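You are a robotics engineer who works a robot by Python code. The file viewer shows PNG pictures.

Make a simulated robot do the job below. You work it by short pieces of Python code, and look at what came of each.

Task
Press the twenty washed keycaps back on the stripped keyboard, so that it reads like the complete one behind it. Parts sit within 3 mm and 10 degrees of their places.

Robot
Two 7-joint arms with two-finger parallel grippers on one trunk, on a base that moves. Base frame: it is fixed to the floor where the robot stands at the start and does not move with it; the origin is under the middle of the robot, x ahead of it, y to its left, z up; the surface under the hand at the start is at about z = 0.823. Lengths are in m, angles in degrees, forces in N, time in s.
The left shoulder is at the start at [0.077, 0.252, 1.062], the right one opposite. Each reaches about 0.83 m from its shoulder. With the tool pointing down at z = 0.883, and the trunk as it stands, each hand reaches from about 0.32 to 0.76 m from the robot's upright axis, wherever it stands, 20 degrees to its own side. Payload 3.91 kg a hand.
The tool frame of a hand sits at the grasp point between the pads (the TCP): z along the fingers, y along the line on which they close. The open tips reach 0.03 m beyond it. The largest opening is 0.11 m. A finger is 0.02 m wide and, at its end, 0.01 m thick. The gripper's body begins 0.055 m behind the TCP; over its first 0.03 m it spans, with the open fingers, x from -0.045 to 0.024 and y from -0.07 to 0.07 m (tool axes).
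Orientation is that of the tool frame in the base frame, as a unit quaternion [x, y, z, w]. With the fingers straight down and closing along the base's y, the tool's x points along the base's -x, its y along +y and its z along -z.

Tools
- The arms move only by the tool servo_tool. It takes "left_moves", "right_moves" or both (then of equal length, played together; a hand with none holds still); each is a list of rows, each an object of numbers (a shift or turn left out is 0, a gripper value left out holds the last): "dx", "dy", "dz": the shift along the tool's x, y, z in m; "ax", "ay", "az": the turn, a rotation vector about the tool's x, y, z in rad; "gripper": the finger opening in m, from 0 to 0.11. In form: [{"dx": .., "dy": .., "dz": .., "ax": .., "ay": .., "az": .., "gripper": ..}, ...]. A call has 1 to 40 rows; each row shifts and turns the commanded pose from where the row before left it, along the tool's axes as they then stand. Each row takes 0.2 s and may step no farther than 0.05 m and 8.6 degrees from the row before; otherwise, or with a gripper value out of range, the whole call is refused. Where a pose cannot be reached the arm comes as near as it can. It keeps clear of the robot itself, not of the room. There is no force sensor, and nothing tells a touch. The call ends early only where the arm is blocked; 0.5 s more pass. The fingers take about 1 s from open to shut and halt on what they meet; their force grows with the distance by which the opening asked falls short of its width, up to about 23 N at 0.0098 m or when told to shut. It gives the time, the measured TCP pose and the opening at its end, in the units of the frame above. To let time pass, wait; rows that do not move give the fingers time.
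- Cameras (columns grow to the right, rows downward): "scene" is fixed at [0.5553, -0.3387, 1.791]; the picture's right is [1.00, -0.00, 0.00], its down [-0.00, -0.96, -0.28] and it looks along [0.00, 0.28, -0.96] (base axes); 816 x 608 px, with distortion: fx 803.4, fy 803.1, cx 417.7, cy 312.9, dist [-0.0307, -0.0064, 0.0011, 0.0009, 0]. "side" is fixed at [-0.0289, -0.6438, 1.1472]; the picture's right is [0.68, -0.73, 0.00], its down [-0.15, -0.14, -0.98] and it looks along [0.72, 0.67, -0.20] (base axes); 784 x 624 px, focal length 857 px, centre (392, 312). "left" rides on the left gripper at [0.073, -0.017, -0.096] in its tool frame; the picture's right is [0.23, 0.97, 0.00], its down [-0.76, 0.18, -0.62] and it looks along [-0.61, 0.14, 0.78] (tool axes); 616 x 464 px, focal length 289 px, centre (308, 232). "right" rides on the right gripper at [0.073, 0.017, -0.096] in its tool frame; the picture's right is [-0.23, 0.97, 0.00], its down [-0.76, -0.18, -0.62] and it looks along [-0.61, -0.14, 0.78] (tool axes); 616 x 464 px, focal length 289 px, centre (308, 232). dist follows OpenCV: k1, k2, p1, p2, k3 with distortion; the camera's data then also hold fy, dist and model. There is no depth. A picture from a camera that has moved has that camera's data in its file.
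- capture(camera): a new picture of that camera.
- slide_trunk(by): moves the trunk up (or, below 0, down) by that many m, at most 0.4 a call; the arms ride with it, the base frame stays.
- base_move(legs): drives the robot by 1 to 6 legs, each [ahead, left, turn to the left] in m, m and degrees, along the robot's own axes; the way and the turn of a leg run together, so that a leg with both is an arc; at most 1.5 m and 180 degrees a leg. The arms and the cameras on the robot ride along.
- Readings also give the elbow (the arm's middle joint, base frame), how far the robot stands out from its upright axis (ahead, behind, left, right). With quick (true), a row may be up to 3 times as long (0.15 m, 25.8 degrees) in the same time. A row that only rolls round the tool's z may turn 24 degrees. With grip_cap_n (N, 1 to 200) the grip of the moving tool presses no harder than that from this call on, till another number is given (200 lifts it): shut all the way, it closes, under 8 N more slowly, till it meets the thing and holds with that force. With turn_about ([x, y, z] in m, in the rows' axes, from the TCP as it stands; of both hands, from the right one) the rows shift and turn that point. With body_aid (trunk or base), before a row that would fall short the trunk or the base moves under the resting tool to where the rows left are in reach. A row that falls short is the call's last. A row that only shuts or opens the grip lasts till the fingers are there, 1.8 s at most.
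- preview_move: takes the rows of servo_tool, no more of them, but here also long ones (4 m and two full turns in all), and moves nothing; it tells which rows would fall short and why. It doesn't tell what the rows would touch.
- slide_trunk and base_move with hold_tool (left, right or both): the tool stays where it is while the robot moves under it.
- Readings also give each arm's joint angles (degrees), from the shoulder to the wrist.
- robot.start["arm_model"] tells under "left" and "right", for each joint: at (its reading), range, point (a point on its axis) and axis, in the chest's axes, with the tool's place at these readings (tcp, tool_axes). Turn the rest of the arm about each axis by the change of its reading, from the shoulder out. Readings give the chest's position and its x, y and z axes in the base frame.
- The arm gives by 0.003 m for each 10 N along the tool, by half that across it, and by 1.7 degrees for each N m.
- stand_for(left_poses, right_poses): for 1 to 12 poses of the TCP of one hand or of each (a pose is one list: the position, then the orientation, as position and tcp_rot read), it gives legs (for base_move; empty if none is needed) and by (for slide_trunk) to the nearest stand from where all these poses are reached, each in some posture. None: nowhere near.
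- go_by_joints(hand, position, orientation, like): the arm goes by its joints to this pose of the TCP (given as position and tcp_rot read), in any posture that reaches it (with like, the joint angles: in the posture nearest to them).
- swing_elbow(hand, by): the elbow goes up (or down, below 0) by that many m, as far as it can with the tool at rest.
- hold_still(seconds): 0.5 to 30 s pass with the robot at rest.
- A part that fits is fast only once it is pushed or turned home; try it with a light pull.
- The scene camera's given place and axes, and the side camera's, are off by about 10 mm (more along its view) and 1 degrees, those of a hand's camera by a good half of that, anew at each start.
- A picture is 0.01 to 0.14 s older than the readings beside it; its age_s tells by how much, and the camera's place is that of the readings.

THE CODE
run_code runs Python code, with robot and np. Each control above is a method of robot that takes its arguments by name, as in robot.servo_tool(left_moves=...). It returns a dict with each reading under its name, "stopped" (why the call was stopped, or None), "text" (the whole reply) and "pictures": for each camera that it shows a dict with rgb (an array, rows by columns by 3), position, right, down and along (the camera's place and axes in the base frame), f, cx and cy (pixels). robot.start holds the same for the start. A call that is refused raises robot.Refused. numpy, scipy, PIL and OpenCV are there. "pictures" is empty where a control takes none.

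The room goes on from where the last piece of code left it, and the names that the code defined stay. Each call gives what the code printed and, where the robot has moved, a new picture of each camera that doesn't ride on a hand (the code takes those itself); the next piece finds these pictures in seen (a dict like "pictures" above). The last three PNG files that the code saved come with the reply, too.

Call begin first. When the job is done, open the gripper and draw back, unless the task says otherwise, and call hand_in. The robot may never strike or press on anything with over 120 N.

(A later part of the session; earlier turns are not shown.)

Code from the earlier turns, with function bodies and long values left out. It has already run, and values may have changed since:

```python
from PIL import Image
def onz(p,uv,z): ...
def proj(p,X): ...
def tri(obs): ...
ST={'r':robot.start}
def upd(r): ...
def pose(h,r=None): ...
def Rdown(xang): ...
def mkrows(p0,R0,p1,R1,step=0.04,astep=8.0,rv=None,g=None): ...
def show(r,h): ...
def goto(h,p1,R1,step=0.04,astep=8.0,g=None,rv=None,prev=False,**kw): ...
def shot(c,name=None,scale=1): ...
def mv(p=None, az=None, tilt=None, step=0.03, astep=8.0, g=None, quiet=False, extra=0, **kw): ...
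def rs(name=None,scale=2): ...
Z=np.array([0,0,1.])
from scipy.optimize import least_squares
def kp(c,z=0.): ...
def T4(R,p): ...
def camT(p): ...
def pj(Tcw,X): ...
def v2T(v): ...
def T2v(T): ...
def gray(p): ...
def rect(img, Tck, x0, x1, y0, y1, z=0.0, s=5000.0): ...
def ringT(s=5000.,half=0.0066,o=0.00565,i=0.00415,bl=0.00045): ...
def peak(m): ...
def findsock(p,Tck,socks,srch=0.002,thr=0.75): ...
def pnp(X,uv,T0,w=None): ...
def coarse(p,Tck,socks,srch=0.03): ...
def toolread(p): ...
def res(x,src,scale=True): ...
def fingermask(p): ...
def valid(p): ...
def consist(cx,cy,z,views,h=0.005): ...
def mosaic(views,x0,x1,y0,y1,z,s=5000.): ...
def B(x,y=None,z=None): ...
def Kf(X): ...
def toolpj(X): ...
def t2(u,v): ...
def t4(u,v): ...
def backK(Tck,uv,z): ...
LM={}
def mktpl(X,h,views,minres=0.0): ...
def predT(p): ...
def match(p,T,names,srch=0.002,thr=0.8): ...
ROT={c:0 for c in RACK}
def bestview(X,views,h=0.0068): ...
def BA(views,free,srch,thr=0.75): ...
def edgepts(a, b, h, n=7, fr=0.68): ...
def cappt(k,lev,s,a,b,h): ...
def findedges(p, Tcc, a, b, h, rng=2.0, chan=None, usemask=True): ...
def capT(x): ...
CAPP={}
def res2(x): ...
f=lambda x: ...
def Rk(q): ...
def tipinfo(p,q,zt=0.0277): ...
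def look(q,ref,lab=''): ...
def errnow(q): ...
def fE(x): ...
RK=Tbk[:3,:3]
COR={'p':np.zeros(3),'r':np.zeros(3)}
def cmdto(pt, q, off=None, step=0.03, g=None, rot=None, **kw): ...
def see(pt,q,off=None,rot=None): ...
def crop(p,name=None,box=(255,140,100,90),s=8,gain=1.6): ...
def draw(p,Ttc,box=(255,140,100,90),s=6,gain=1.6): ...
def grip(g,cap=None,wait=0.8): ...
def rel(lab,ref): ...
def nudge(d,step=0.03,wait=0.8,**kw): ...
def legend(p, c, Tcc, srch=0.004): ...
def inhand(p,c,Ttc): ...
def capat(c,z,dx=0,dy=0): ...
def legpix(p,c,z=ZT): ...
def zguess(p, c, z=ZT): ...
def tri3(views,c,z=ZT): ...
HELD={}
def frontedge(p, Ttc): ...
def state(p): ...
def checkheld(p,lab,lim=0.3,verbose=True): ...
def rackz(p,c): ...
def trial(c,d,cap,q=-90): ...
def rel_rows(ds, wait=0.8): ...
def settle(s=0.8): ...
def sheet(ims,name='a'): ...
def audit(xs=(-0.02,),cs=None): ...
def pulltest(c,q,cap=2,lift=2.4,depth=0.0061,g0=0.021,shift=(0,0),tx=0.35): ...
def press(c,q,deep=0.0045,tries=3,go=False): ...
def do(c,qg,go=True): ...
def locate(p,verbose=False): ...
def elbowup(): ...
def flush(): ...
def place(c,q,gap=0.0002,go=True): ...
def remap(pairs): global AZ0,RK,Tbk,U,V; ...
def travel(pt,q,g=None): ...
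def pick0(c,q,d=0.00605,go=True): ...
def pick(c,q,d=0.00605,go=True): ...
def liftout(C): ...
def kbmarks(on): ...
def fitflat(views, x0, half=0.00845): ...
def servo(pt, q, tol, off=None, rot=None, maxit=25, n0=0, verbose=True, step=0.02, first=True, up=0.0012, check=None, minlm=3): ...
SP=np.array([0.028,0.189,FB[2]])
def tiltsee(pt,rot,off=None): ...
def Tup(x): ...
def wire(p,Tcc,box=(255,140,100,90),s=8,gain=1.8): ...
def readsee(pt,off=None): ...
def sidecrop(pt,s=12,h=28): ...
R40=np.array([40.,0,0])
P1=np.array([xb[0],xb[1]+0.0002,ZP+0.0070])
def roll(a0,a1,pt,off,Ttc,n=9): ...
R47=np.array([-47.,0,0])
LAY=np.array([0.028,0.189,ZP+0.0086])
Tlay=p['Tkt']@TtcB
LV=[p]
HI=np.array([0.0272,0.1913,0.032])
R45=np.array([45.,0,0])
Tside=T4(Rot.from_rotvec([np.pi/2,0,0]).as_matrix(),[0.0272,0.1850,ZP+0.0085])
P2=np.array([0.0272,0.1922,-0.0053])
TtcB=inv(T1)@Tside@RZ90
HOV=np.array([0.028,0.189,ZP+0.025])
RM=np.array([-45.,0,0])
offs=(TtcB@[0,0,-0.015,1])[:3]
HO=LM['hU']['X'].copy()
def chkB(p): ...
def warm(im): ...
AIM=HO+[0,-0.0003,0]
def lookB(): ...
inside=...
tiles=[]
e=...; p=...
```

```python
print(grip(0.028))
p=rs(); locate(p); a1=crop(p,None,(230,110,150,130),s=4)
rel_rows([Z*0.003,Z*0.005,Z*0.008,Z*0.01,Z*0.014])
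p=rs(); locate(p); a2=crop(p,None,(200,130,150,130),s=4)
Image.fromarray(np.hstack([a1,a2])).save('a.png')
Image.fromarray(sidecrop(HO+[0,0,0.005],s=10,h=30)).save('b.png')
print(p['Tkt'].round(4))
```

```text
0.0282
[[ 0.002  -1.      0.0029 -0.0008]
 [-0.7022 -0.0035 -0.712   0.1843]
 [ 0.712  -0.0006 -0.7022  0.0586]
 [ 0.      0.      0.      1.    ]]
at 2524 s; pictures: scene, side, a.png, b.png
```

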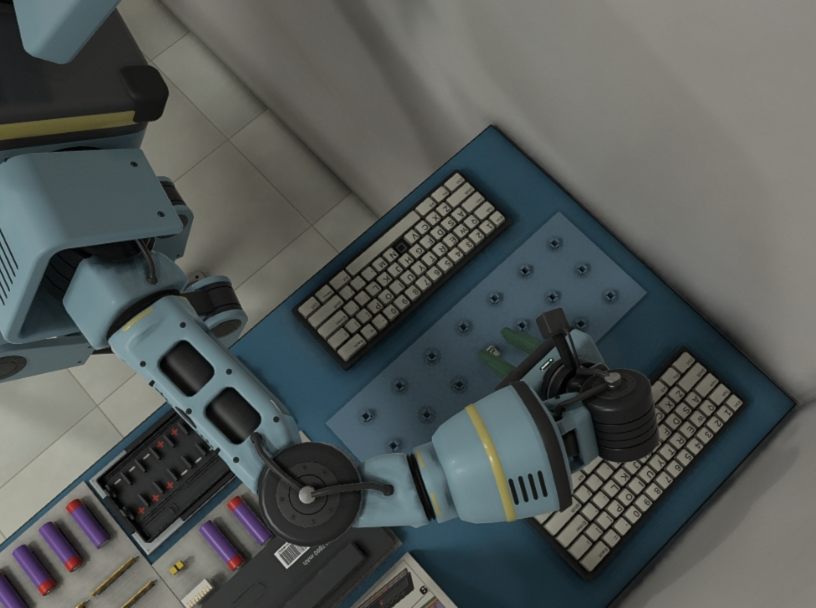

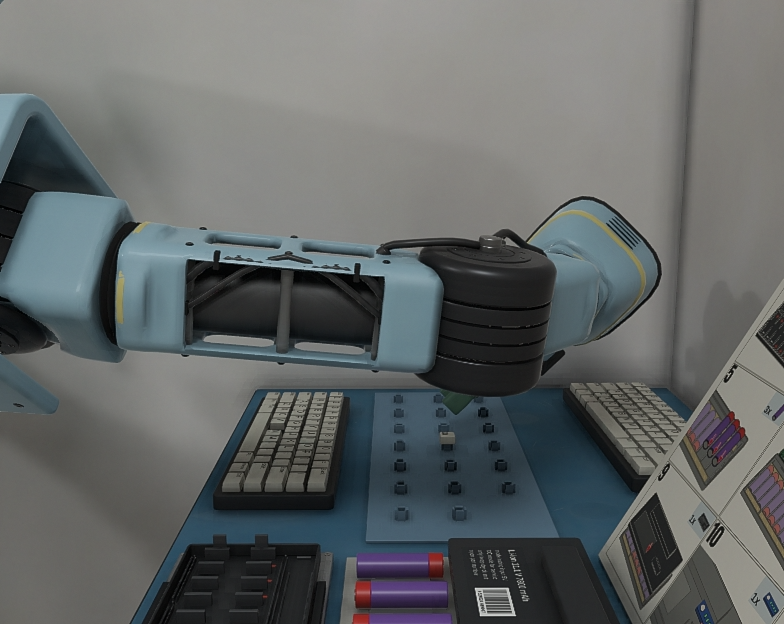

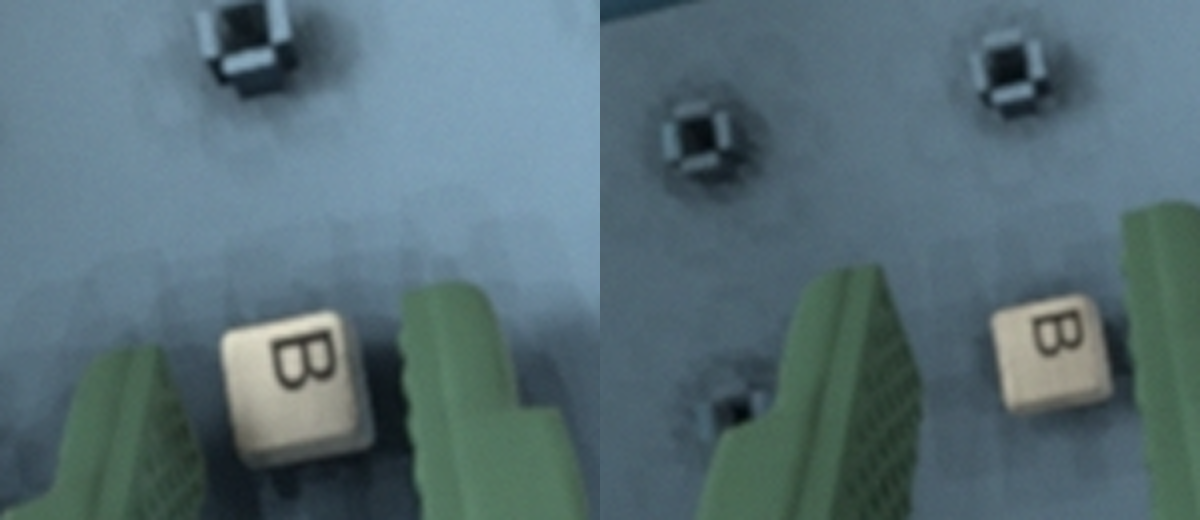

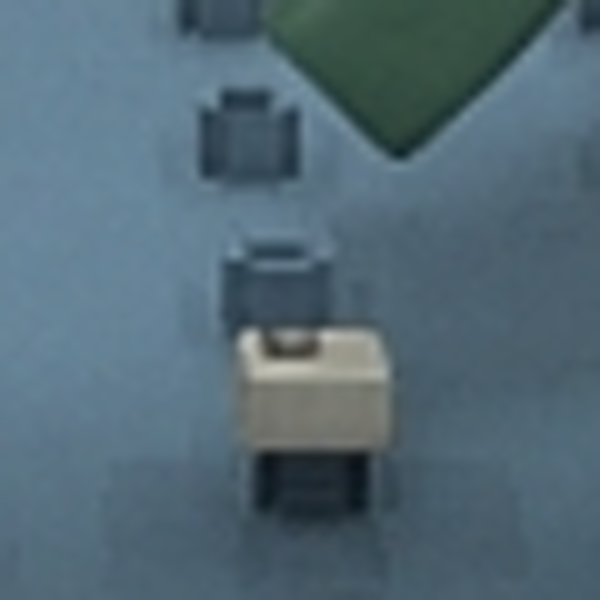

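```python
import copy
OLD_B=dict(LM=copy.deepcopy(LM['rB']),CAPP=CAPP['B'].copy())
P0=HO+[0,0,0.05]
cmdto(P0,-90,rot=RM,step=0.015); settle(0.5)
for a in (-36,-27,-18,-9):
    cmdto(P0,-90,rot=np.array([a,0,0.]),step=0.015)
cmdto(P0,-90,step=0.015); settle()
# B's template for its new place, turned by +90 degrees
o=OLD_B['LM']['X']-OLD_B['CAPP'][:3]
CAPP['B']=CAPP['U'].copy(); LM['rB']['t']=np.ascontiguousarray(np.rot90(OLD_B['LM']['t'],1)); LM['rB']['X']=CAPP['B'][:3]+[-o[1],o[0],o[2]]; ROT['B']=90
LM['hU']['on']=False
p,e,er=see(P0,-90); print(e*1000,er,p['nlm'],p['res'],ST['r']['right_elbow'],ST['r']['right_joint angles'])
print(legend(p,'B',p['Tck']@capT(np.r_[CAPP['B'][:3],0])), LM['rB'].keys())
p=rs('a',2)
```

```text
cmd [ 0.6567 -0.1059  0.8986] az 132.6 err mm [0.3 2.8 3.8] deg [0.23 0.   0.35] open 0.0282 j7 -105.1 elb [0.4494, -0.2738, 1.0203] stop None
cmd [ 0.6544 -0.1034  0.9015] az 132.6 err mm [-0.3  5.1  5.3] deg [0.3  0.05 0.46] open 0.0282 j7 -102.0 elb [0.4409, -0.2841, 1.0321] stop None
cmd [ 0.649  -0.0977  0.9055] az 132.6 err mm [-0.8  2.6  3.1] deg [ 0.26 -0.03  0.45] open 0.0282 j7 -94.1 elb [0.4243, -0.2971, 1.0488] stop None
cmd [ 0.6431 -0.0913  0.9069] az 132.6 err mm [-0.9  2.3  3.9] deg [-0.06 -0.04  0.46] open 0.0282 j7 -83.8 elb [0.4196, -0.3015, 1.0506] stop None
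[ 0.0519  1.5774 -0.3149] [-0.0527 -0.0215  0.2959] 16 0.16341860576739303 [0.4196, -0.3015, 1.0506] [85.2, 88.0, -44.3, 107.1, -88.7, 98.4, -83.9]
[0.4746 0.4801 0.9229] dict_keys(['X', 'h', 't', 'on'])
at 2529 s; pictures: scene, side, a.png
```

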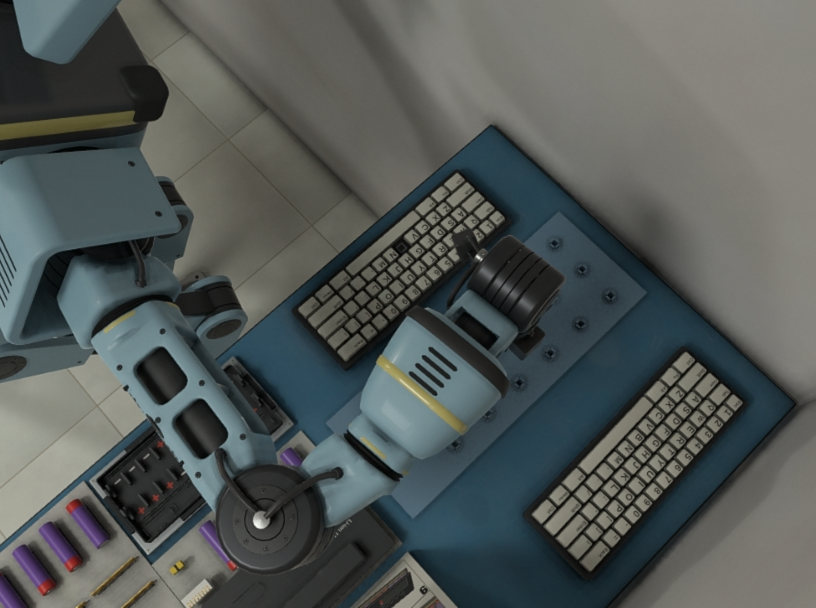

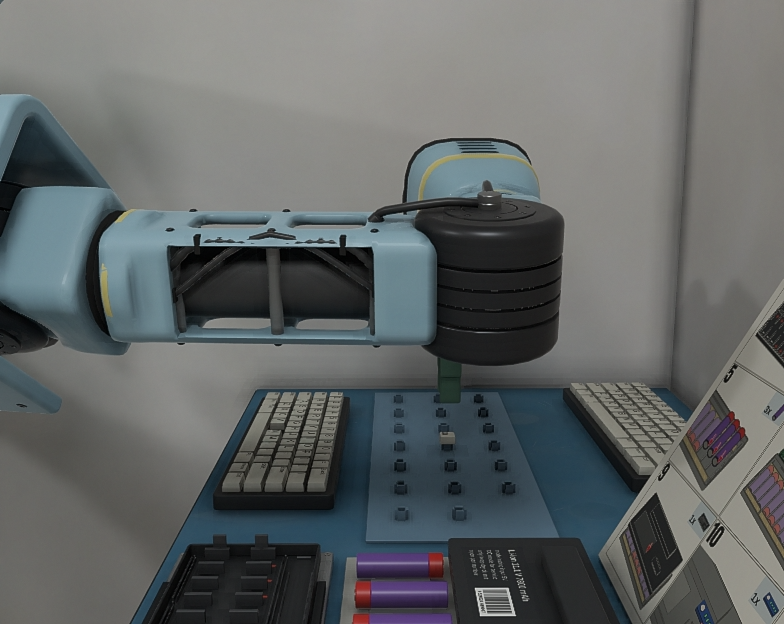

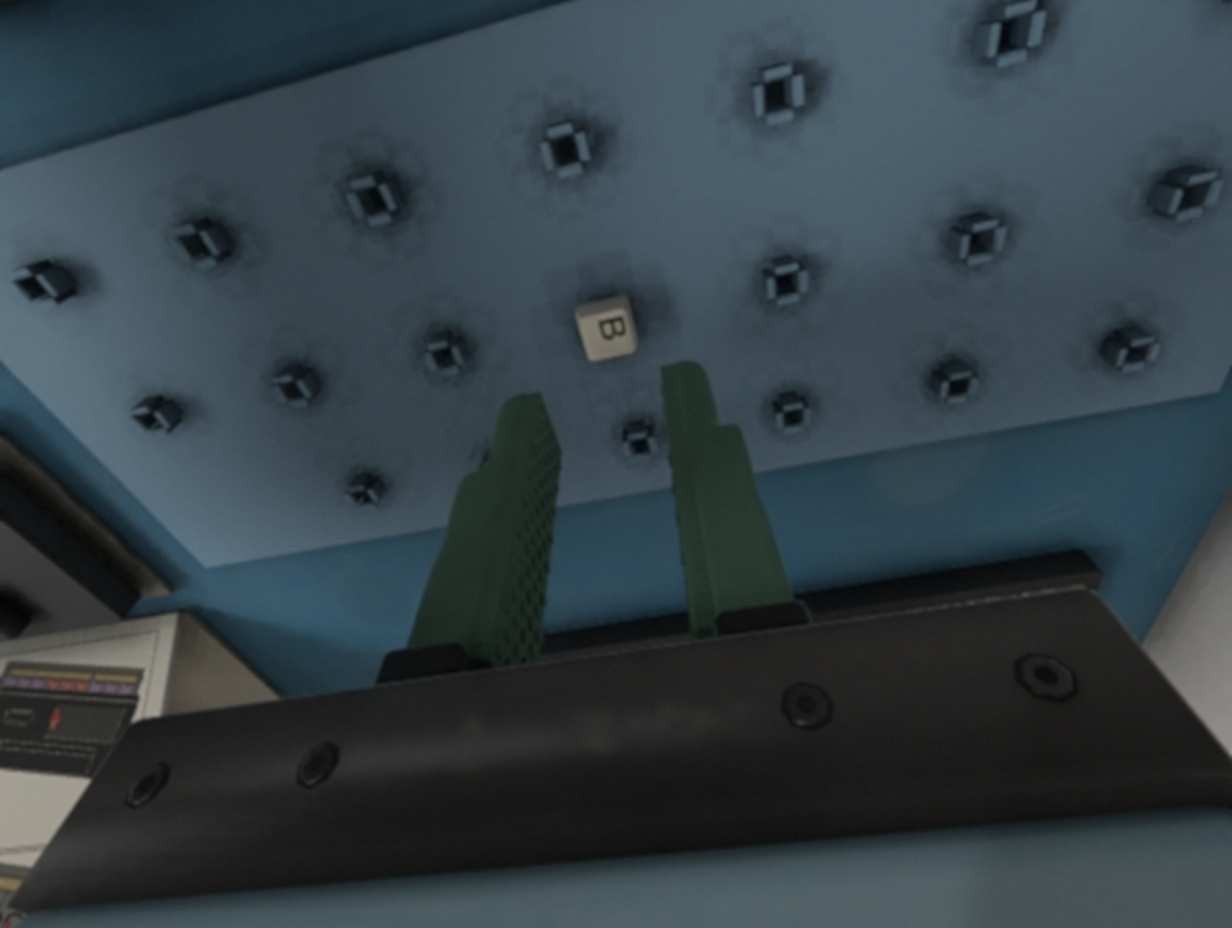

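```python
vs=[]
C=CAPP['B'][:3].copy(); LM['rB']['on']=False
for q in (-90,-180):
    travel(C,q,g=0.04)
    for z in (0.025,0.008):
        cmdto(C+[0,0,z],q,step=0.01); settle(); p=rs(); locate(p); vs.append(p)
        print(q,z,legend(p,'B',p['Tck']@capT(np.r_[C,0])),p['nlm'],round(p['res'],2))
ob=[]
for p in vs:
    T=p['Tck']@capT(np.r_[C,0]); lg=legend(p,'B',T); ob.append((p,pj(T,[lg[0]/1000,lg[1]/1000,0])[0]))
r=least_squares(lambda x:np.concatenate([pj(p['Tck'],C+x)[0]-uv for p,uv in ob]),[0,0,0.],x_scale=1e-3); print(r.x*1000,r.fun.round(2))
CB=C+r.x
Image.fromarray(np.hstack([wire(p,p['Tck']@capT(np.r_[CB,0]),box=(255,110,100,100),s=6) for p in (vs[1],vs[3])])).save('a.png')
```

```text
cmd [ 0.6431 -0.0913  0.9012] az 132.6 err mm [0.1 0.6 4.1] deg [-0.01  0.06  0.46] open 0.0403 j7 -84.2 elb [0.4208, -0.2997, 1.0563] stop None
cmd [ 0.6414 -0.0895  0.8904] az 132.4 err mm [-0.7  3.4  3.5] deg [0.04 0.14 0.18] open 0.0403 j7 -82.8 elb [0.4201, -0.2994, 1.0545] stop None
-90 0.025 [0.4633 0.4742 0.9391] 14 0.15
cmd [ 0.6414 -0.0895  0.8734] az 132.4 err mm [-1.   4.4  3.4] deg [0.04 0.14 0.18] open 0.0403 j7 -82.8 elb [0.4182, -0.3013, 1.0503] stop None
-90 0.008 [0.4797 0.5137 0.9364] 13 0.2
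cmd [ 0.6414 -0.0895  0.9014] az 132.4 err mm [-1.8  3.   3.5] deg [0.04 0.14 0.18] open 0.0403 j7 -82.8 elb [0.4219, -0.3025, 1.0534] stop None
cmd [ 0.6422 -0.0911  0.8911] az 42.4 err mm [-1.9  2.7  3.5] deg [0.21 0.01 0.63] open 0.0403 j7 6.4 elb [0.4161, -0.3027, 1.0521] stop None
-180 0.025 [0.5501 0.3513 0.9313] 7 0.16
cmd [ 0.6422 -0.0911  0.8741] az 42.4 err mm [-0.5  2.6  3.8] deg [0.06 0.07 0.48] open 0.0403 j7 6.4 elb [0.4213, -0.3044, 1.0554] stop None
-180 0.008 [0.5463 0.2884 0.9289] 6 0.19
[0.4274 0.3534 0.2337] [ 0.01  0.01  0.02 -0.03 -0.05  0.01  0.07  0.02]
at 2541 s; pictures: scene, side, a.png
```

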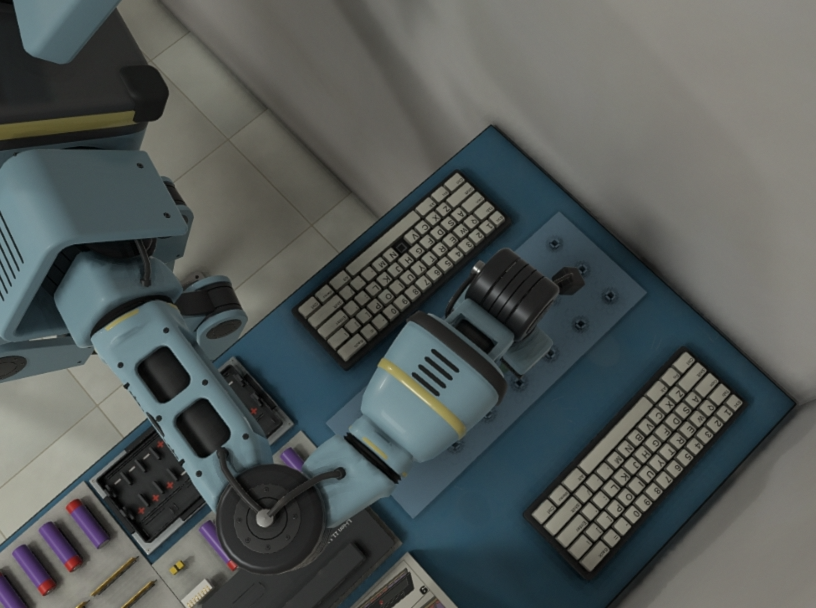

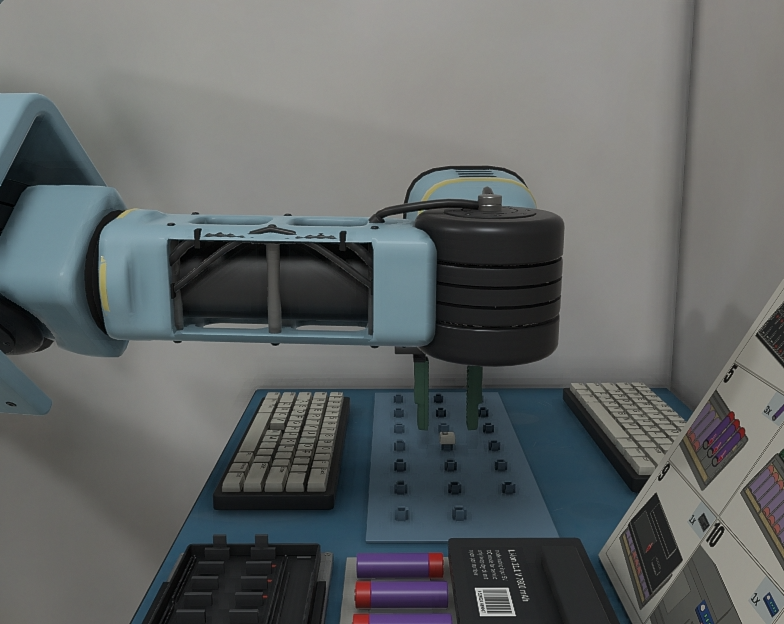

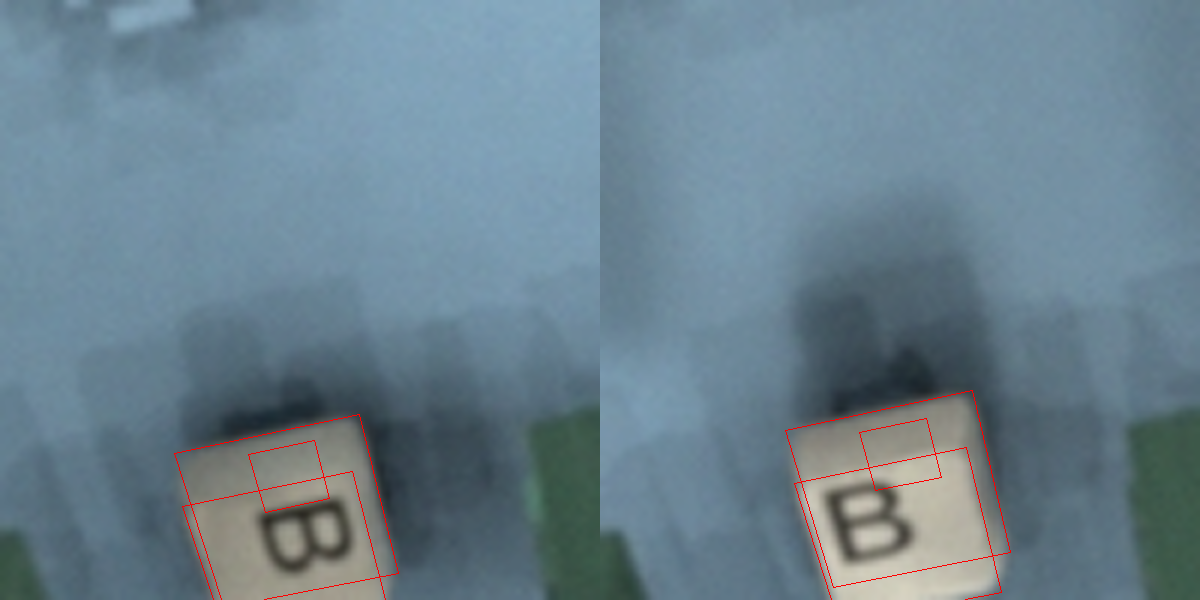

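```python
HC=CAPP['U'][:3].copy()
newC=np.r_[CB[:2]+[0.00005,0.0],HC[2]+0.00012]
LM['rB']['X']=LM['rB']['X']-CAPP['B'][:3]+newC; CAPP['B'][:3]=newC; LM['rB']['on']=True
liftout_old=liftout
def liftout(C):
    o=HELD['off']
    for k in range(9):
        p=rs(); T=locate(p); checkheld(p,'lift%d'%k,verbose=True); X=(T@np.r_[o,1])[:3]-HC
        print('      at',(X*1000).round(2),p['nlm'])
        if X[2]>0.003: break
        d=np.r_[-X[:2]*0.5*(p['nlm']>=2),0.002]; COR['p'][:2]-=d[:2]; rel_rows([RK@d],0.6)
    settle(3); p=rs(); checkheld(p,'after 3 s'); flush(); p=rs(); checkheld(p,'after flush')
    HELD['tiles'].append(draw(p,HELD['Ttc'],s=3))
grip(0.026)
pick('B',-180,d=0.00612,go=False)
Image.fromarray(np.hstack(HELD['tiles'])).resize((1200,540)).save('a.png')
```

```text
cmd [ 0.6421 -0.0917  0.8702] az 42.4 err mm [-0.5  4.4  4.6] deg [0.21 0.01 0.63] open 0.0252 j7 6.4 elb [0.4213, -0.3044, 1.0554] stop None
B on rack [0.0045 0.0156 0.9526] ['hW', 'hB', 'hG', 'hS', 'hL', 'hH', '*B']
   servo 9 tries, last [-0.55, -0.27, 0.13] rot [0.06 0.15 0.03] lm 7 res 0.33 
   closed 0.0161 hand moved [ 0.02 -0.05  0.17] lm 6 depth 6.03 off [ 0.56  0.12 22.17] lg [ 0.0203 -0.1821  0.9634]
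   lift0 slip [-0.  0.] edge 0.02 px ncc 0.96 open 0.0161
      at [0.5  0.17 0.12] 6
   lift1 slip [-0.  0.] edge 0.06 px ncc 0.97 open 0.0161
      at [-0.21 -0.55  1.22] 6
   lift2 slip [-0.   -0.01] edge 0.04 px ncc 0.97 open 0.0161
      at [-0.17 -0.54  3.11] 6
   after 3 s slip [ 0. -0.] edge 0.02 px ncc 0.96 open 0.0161
   after flush slip [-0. -0.] edge 0.03 px ncc 0.96 open 0.0161
at 2566 s; pictures: scene, side, a.png
```

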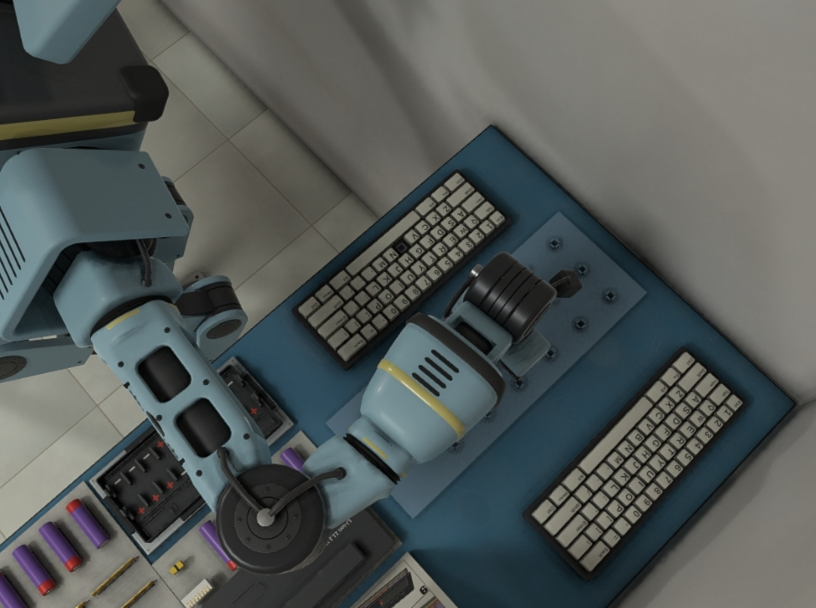

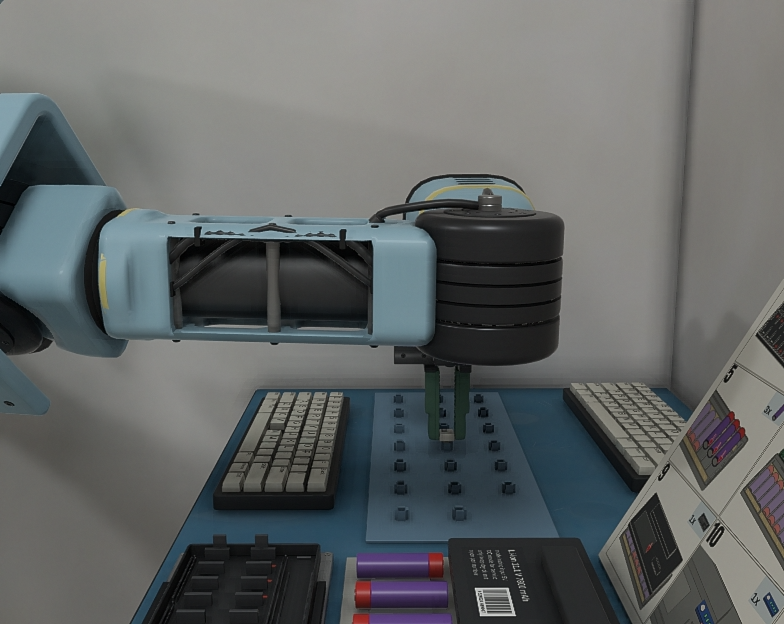

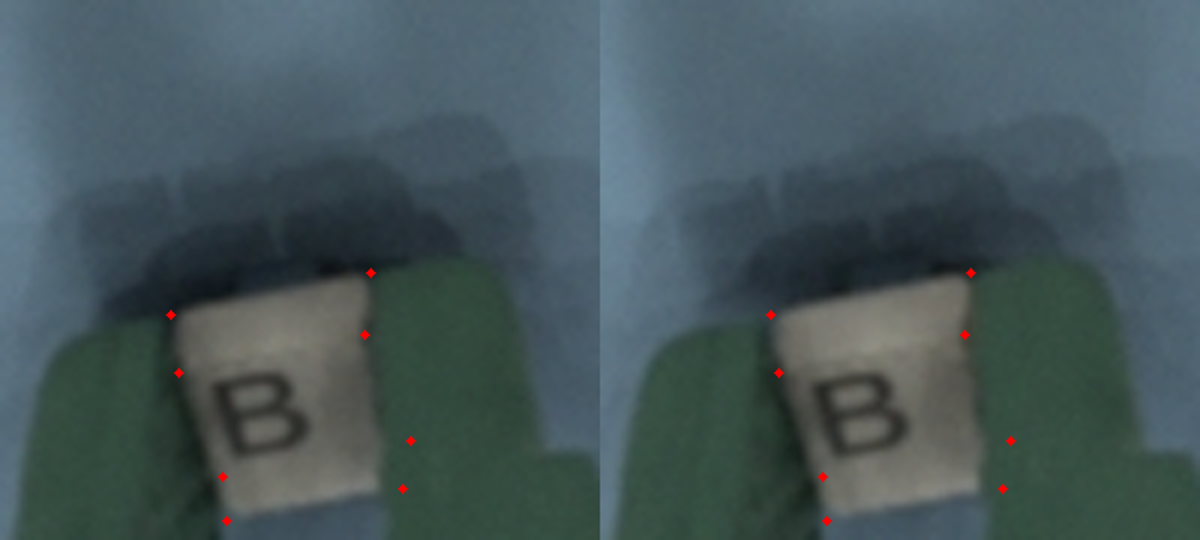

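```python
o=HELD['off']
for k in range(9):
    p=rs(); T=locate(p); checkheld(p,'lift%d'%k,verbose=True); X=(T@np.r_[o,1])[:3]-HC
    if X[2]>0.0115: break
    d=np.r_[-X[:2]*0.5*(p['nlm']>=2),0.002]; COR['p'][:2]-=d[:2]; rel_rows([RK@d],0.6)
nudge([0,0,20],step=0.003); p=rs(); checkheld(p,'lifted')
kbmarks(True); liftout=liftout_old
for n in LM:
    if n[0]=='h': LM[n]['on']=False
p=travel(kp('B'),-270); checkheld(p,'over the keyboard'); print(p['nlm'],p['res'],p['used'])
rs('a',2);
```

```text
lift0 slip [-0. -0.] edge 0.00 px ncc 0.97 open 0.0161
   lift1 slip [ 0. -0.] edge -0.10 px ncc 0.97 open 0.0161
   lift2 slip [-0. -0.] edge 0.06 px ncc 0.96 open 0.0161
   lift3 slip [ 0. -0.] edge 0.15 px ncc 0.97 open 0.0161
   lift4 slip [-0.  0.] edge 0.02 px ncc 0.97 open 0.0161
   lifted slip [0. 0.] edge -0.18 px ncc 0.96 open 0.0161
cmd [ 0.6414 -0.092   0.9022] az 42.4 err mm [-0.8  3.2  2.9] deg [0.21 0.01 0.48] open 0.0161 j7 6.5 elb [0.42, -0.2988, 1.0567] stop None
cmd [0.5279 0.052  0.9022] az -47.6 err mm [-3.8 -0.3  2.5] deg [-0.08 -0.24  0.27] open 0.0 j7 134.0 elb [0.4779, -0.2397, 1.0017] stop None
Traceback (most recent call last):
  File "code90", line 10, in <module>
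    p=travel(kp('B'),-270); checkheld(p,'over the keyboard'); print(p['nlm'],p['res'],p['used'])
                            ~~~~~~~~~^^^^^^^^^^^^^^^^^^^^^^^
  File "code39", line 18, in checkheld
    if o is None or not 0.0150<p['open']<0.0168: crop(p,'a'); raise RuntimeError(lab+': cap not as expected, opening %.4f'%p['open'])
                                                              ^^^^^^^^^^^^^^^^^^^^^^^^^^^^^^^^^^^^^^^^^^^^^^^^^^^^^^^^^^^^^^^^^^^^^^^
RuntimeError: over the keyboard: cap not as expected, opening 0.0000
at 2577 s; pictures: scene, side, a.png
```

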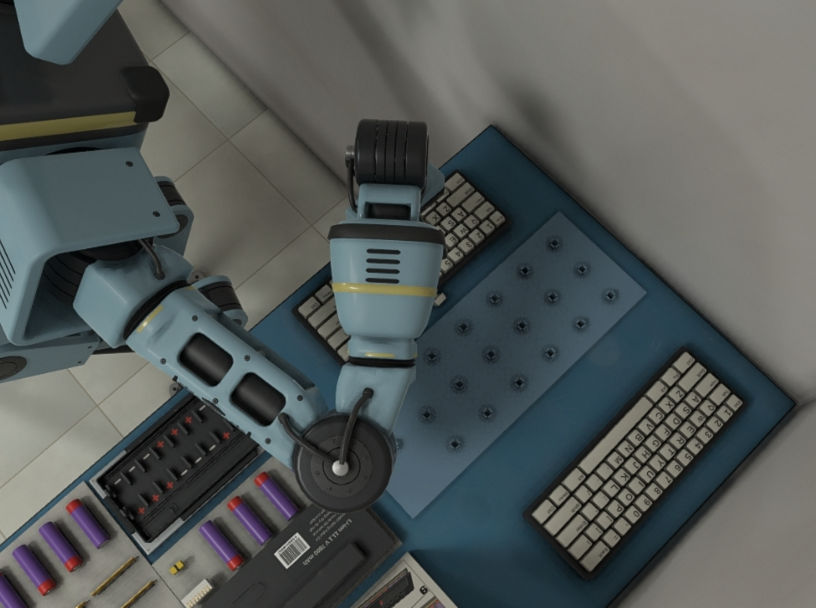

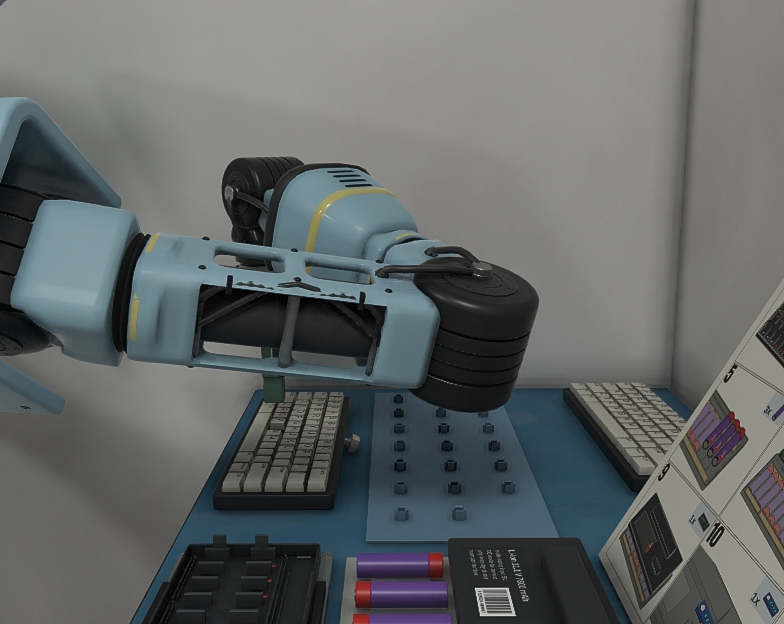

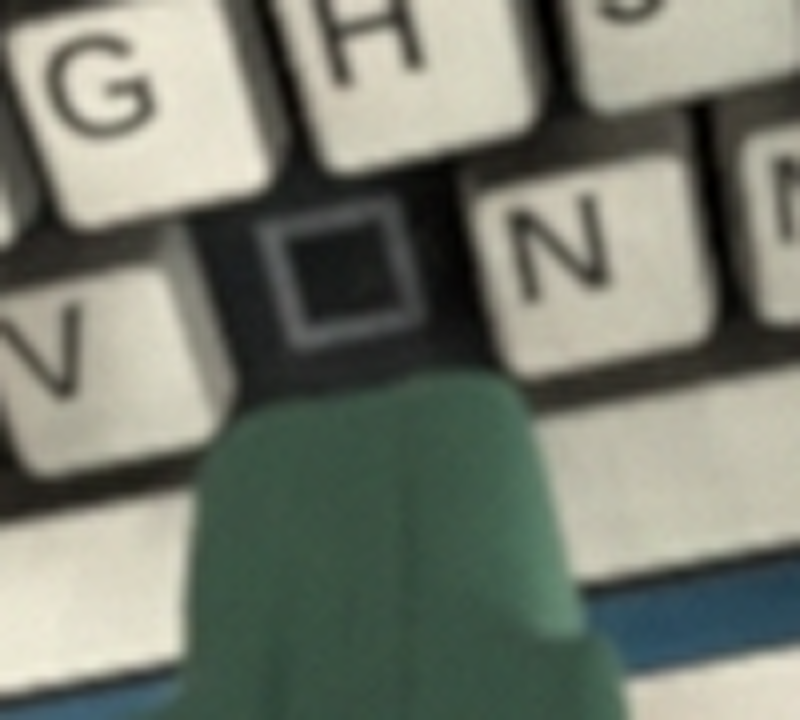

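```python
HELD.clear()
sc=seen['scene']; sd=seen['side']
a=crop(sc,None,(410,270,60,60),10,1.4); b=crop(sd,None,(322,412,60,60),10,1.4)
Image.fromarray(np.hstack([a,b])).save('b.png')
for n in LM:
    if n[0]=='h': LM[n]['on']=True
grip(0.06,wait=0.5)
cmdto([-0.0,0.06,0.05],-270,step=0.02); settle(); p=rs('a',2); locate(p); print(p['nlm'],p['res'],ST['r']['right_elbow'])
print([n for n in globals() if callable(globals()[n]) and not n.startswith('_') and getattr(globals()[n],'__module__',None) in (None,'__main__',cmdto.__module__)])
```

```text
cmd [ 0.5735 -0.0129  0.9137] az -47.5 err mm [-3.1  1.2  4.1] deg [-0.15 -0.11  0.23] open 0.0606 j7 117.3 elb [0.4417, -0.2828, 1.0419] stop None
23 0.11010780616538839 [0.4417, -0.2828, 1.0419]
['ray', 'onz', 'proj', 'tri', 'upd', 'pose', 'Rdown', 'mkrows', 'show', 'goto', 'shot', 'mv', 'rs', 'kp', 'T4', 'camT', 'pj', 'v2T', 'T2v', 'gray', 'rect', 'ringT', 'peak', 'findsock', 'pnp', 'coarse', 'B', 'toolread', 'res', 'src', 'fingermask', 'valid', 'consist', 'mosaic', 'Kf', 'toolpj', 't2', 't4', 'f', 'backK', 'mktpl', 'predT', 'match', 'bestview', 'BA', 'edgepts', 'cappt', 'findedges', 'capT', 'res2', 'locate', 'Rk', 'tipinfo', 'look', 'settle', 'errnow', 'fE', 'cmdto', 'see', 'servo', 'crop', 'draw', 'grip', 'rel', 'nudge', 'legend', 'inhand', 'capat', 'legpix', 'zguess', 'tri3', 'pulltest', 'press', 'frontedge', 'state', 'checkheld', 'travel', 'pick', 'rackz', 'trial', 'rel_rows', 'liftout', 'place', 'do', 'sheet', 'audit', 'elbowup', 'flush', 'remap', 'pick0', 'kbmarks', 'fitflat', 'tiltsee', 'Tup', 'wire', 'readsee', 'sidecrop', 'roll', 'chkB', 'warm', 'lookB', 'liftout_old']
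at 2581 s; pictures: scene, side, b.png, a.png
```

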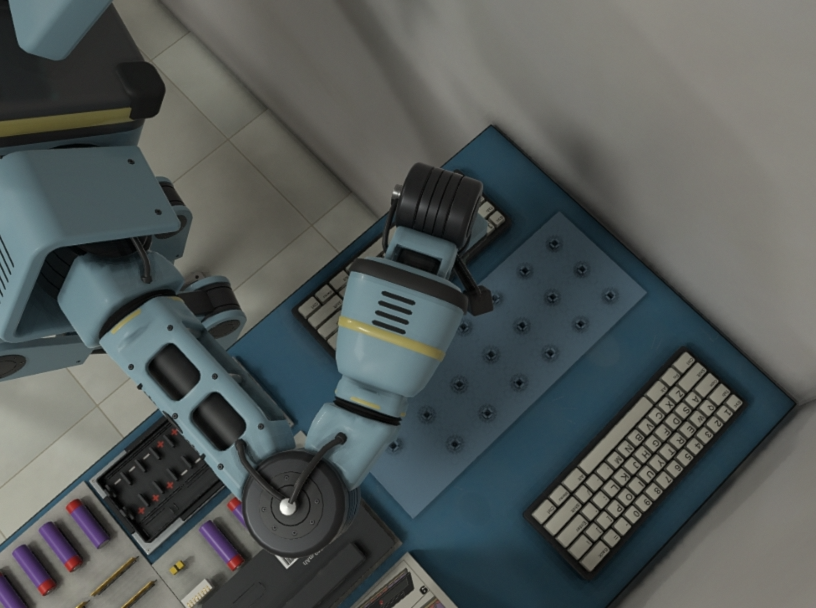

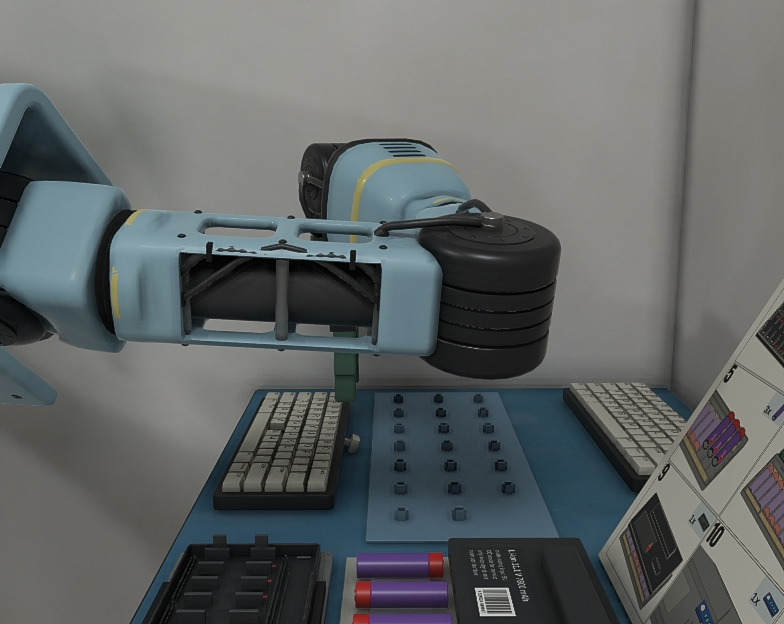

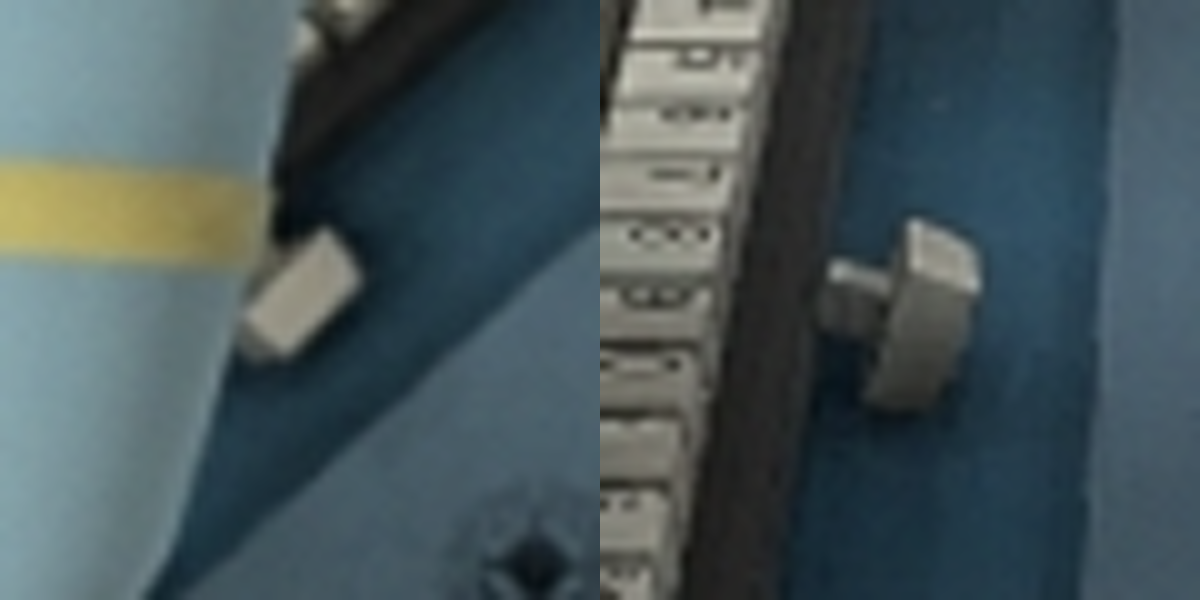

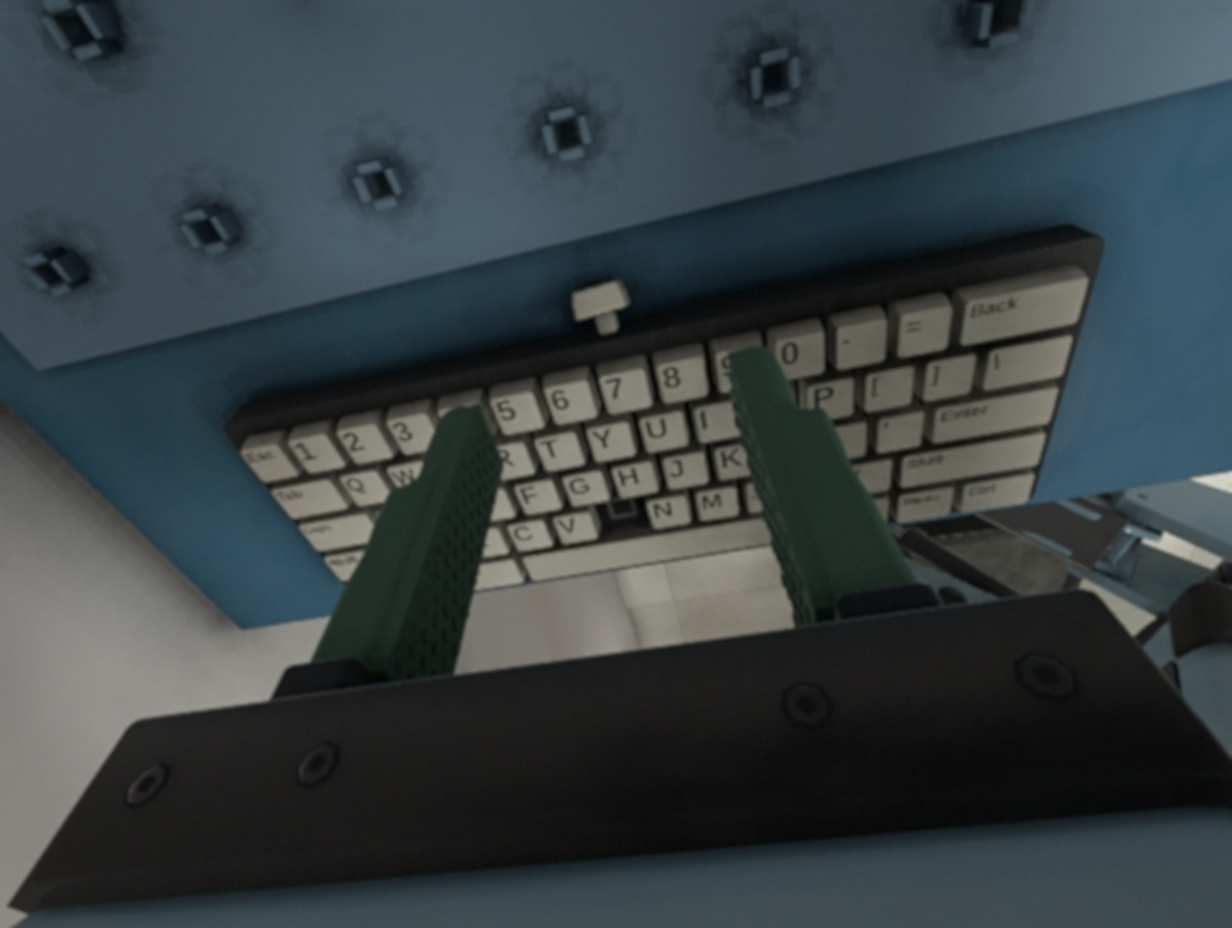

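```python
print(SP,LAY,Tlay.round(4),Tside.round(4),R45,R47,R40,P1,P2,HOV,HI,LV)
vsB=[]
for q,pt in ((-270,[-0.005,0.06,0.02]),(-270,[-0.005,0.02,0.02]),(-180,[0.0,0.065,0.02]),(-90,[-0.005,0.10,0.02]),(-90,[-0.005,0.14,0.02])):
    cmdto(pt,q,step=0.02,g=0.08); settle(); p=rs(); locate(p); vsB.append(p); print(q,p['nlm'],round(p['res'],2))
def around(p,X,s=6,h=40,gain=1.6):
    uv=pj(p['Tck'],X)[0]; box=(int(np.clip(uv[0]-h,0,616-2*h)),int(np.clip(uv[1]-h,0,464-2*h)),2*h,2*h); return crop(p,None,box,s,gain),box
G0=np.array([-0.003,0.064,-0.008])
t=[around(p,G0,s=6)[0] for p in vsB]
Image.fromarray(np.vstack([np.hstack(t[:3]),np.hstack(t[3:]+[t[0]*0])])).save('a.png')
```

```text
[ 0.028   0.189  -0.0049] [ 0.028   0.189  -0.0045] [[ 1.     -0.0004  0.001   0.0272]
 [ 0.001  -0.0515 -0.9987  0.1848]
 [ 0.0004  0.9987 -0.0515 -0.0049]
 [ 0.      0.      0.      1.    ]] [[ 1.      0.      0.      0.0272]
 [ 0.      0.     -1.      0.185 ]
 [ 0.      1.      0.     -0.0046]
 [ 0.      0.      0.      1.    ]] [45.  0.  0.] [-47.   0.   0.] [40.  0.  0.] [ 0.028   0.1894 -0.0061] [ 0.0272  0.1922 -0.0053] [0.028  0.189  0.0119] [0.0272 0.1913 0.032 ] [{'position': array([ 0.6824, -0.1461,  0.9953]), 'right': array([ 0.8176,  0.5503, -0.1695]), 'down': array([ 0.5348, -0.8349, -0.1311]), 'along': array([-0.2136,  0.0165, -0.9767]), 'f': 288.6, 'cx': 308.0, 'cy': 232.0, 'age_s': 0.086, 'rgb': array([[[ 14,  14,  13],
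        [ 12,  12,  12],
        [ 10,  10,   9],
        ...,
        [ 72,  90, 103],
        [ 71,  89, 102],
        [ 70,  88, 101]],

       [[ 13,  13,  13],
        [ 11,  11,  11],
        [ 11,  11,  10],
        ...,
        [ 71,  89, 102],
        [ 71,  89, 102],
        [ 70,  89, 102]],

       [[ 10,   9,  10],
        [ 11,  11,  11],
        [ 11,  12,  11],
        ...,
        [ 70,  89, 102],
        [ 70,  89, 102],
        [ 69,  90, 102]],

       ...,

       [[ 72,  69,  61],
        [ 72,  69,  60],
        [ 72,  69,  61],
        ...,
        [102, 122, 127],
        [103, 122, 127],
        [103, 122, 127]],

       [[ 72,  68,  60],
        [ 72,  68,  61],
        [ 72,  69,  62],
        ...,
        [103, 122, 128],
        [102, 121, 127],
        [102, 122, 127]],

       [[ 72,  68,  61],
        [ 73,  69,  62],
        [ 71,  67,  61],
        ...,
        [104, 122, 129],
        [103, 122, 128],
        [102, 122, 129]]], shape=(464, 616, 3), dtype=uint8), 'cam': 'right', 'tp': array([ 0.6563, -0.1443,  0.8772]), 'tR': array([[-0.4635,  0.7322, -0.4991],
       [ 0.4991,  0.6811,  0.5357],
       [ 0.7322, -0.0008, -0.6811]]), 'open': 0.0282, 'id': 1460, 'cp': array([ 0.6557, -0.1436,  0.8728]), 'cR': array([[-0.4612,  0.7351, -0.4969],
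       [ 0.503 ,  0.678 ,  0.536 ],
       [ 0.7309, -0.0028, -0.6824]]), 'az': np.float64(132.61530212053626), 'J': [87.6, 81.6, -57.4, 64.0, -51.9, 109.4, -115.2], 'g': array([[ 13.6667,  12.    ,   9.6667, ...,  88.3333,  87.3333,  86.3333],
       [ 13.    ,  11.    ,  10.6667, ...,  87.3333,  87.3333,  87.    ],
       [  9.6667,  11.    ,  11.3333, ...,  87.    ,  87.    ,  87.    ],
       ...,
       [ 67.3333,  67.    ,  67.3333, ..., 117.    , 117.3333, 117.3333],
       [ 66.6667,  67.    ,  67.6667, ..., 117.6667, 116.6667, 117.    ],
       [ 67.    ,  68.    ,  66.3333, ..., 118.3333, 117.6667, 117.6667]], shape=(464, 616), dtype=float32), 'ok': array([[1., 1., 1., ..., 1., 1., 1.],
       [1., 1., 1., ..., 1., 1., 1.],
       [1., 1., 1., ..., 1., 1., 1.],
       ...,
       [0., 0., 0., ..., 0., 0., 0.],
       [0., 0., 0., ..., 0., 0., 0.],
       [0., 0., 0., ..., 0., 0., 0.]], shape=(464, 616), dtype=float32), 'Tck': array([[-0.9744,  0.1542, -0.1633, -0.0017],
       [ 0.1773,  0.9745, -0.1374, -0.2032],
       [ 0.138 , -0.1628, -0.977 ,  0.1928],
       [ 0.    ,  0.    ,  0.    ,  1.    ]]), 'Tkt': array([[-0.001 , -1.    ,  0.0034,  0.0275],
       [-0.6823, -0.0018, -0.7311,  0.2134],
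       [ 0.7311, -0.003 , -0.6823,  0.0395],
       [ 0.    ,  0.    ,  0.    ,  1.    ]]), 'nlm': 15, 'res': np.float64(0.17679616136906137), 'used': ['hK', 'hW', 'hB', 'hE', 'hM', 'hT', 'hY', 'hG', 'hU', 'hC', 'hP', 'hD', 'hF', 'hS', 'hV']}]
cmd [ 0.5772 -0.0095  0.8837] az -47.5 err mm [-3.6  1.2  1.6] deg [-0.15 -0.11  0.38] open 0.0803 j7 116.8 elb [0.4395, -0.2823, 1.0368] stop None
-270 17 0.09
cmd [0.5499 0.0198 0.8837] az -47.5 err mm [-3.8  4.2  1.9] deg [-0.3  -0.17  0.38] open 0.0803 j7 125.4 elb [0.455, -0.2646, 1.0177] stop None
-270 24 0.06
-180 16 0.17
cmd [ 0.6044 -0.0388  0.8837] az 132.5 err mm [-1.9  2.8  3.4] deg [ 0.06 -0.21  0.33] open 0.0803 j7 -71.2 elb [0.4326, -0.2886, 1.0398] stop None
-90 19 0.06
cmd [ 0.6316 -0.0681  0.8837] az 132.5 err mm [-1.1  2.4  3.3] deg [ 0.11 -0.1   0.23] open 0.0803 j7 -78.7 elb [0.4247, -0.2935, 1.049] stop None
-90 13 0.12
at 2593 s; pictures: scene, side, a.png
```

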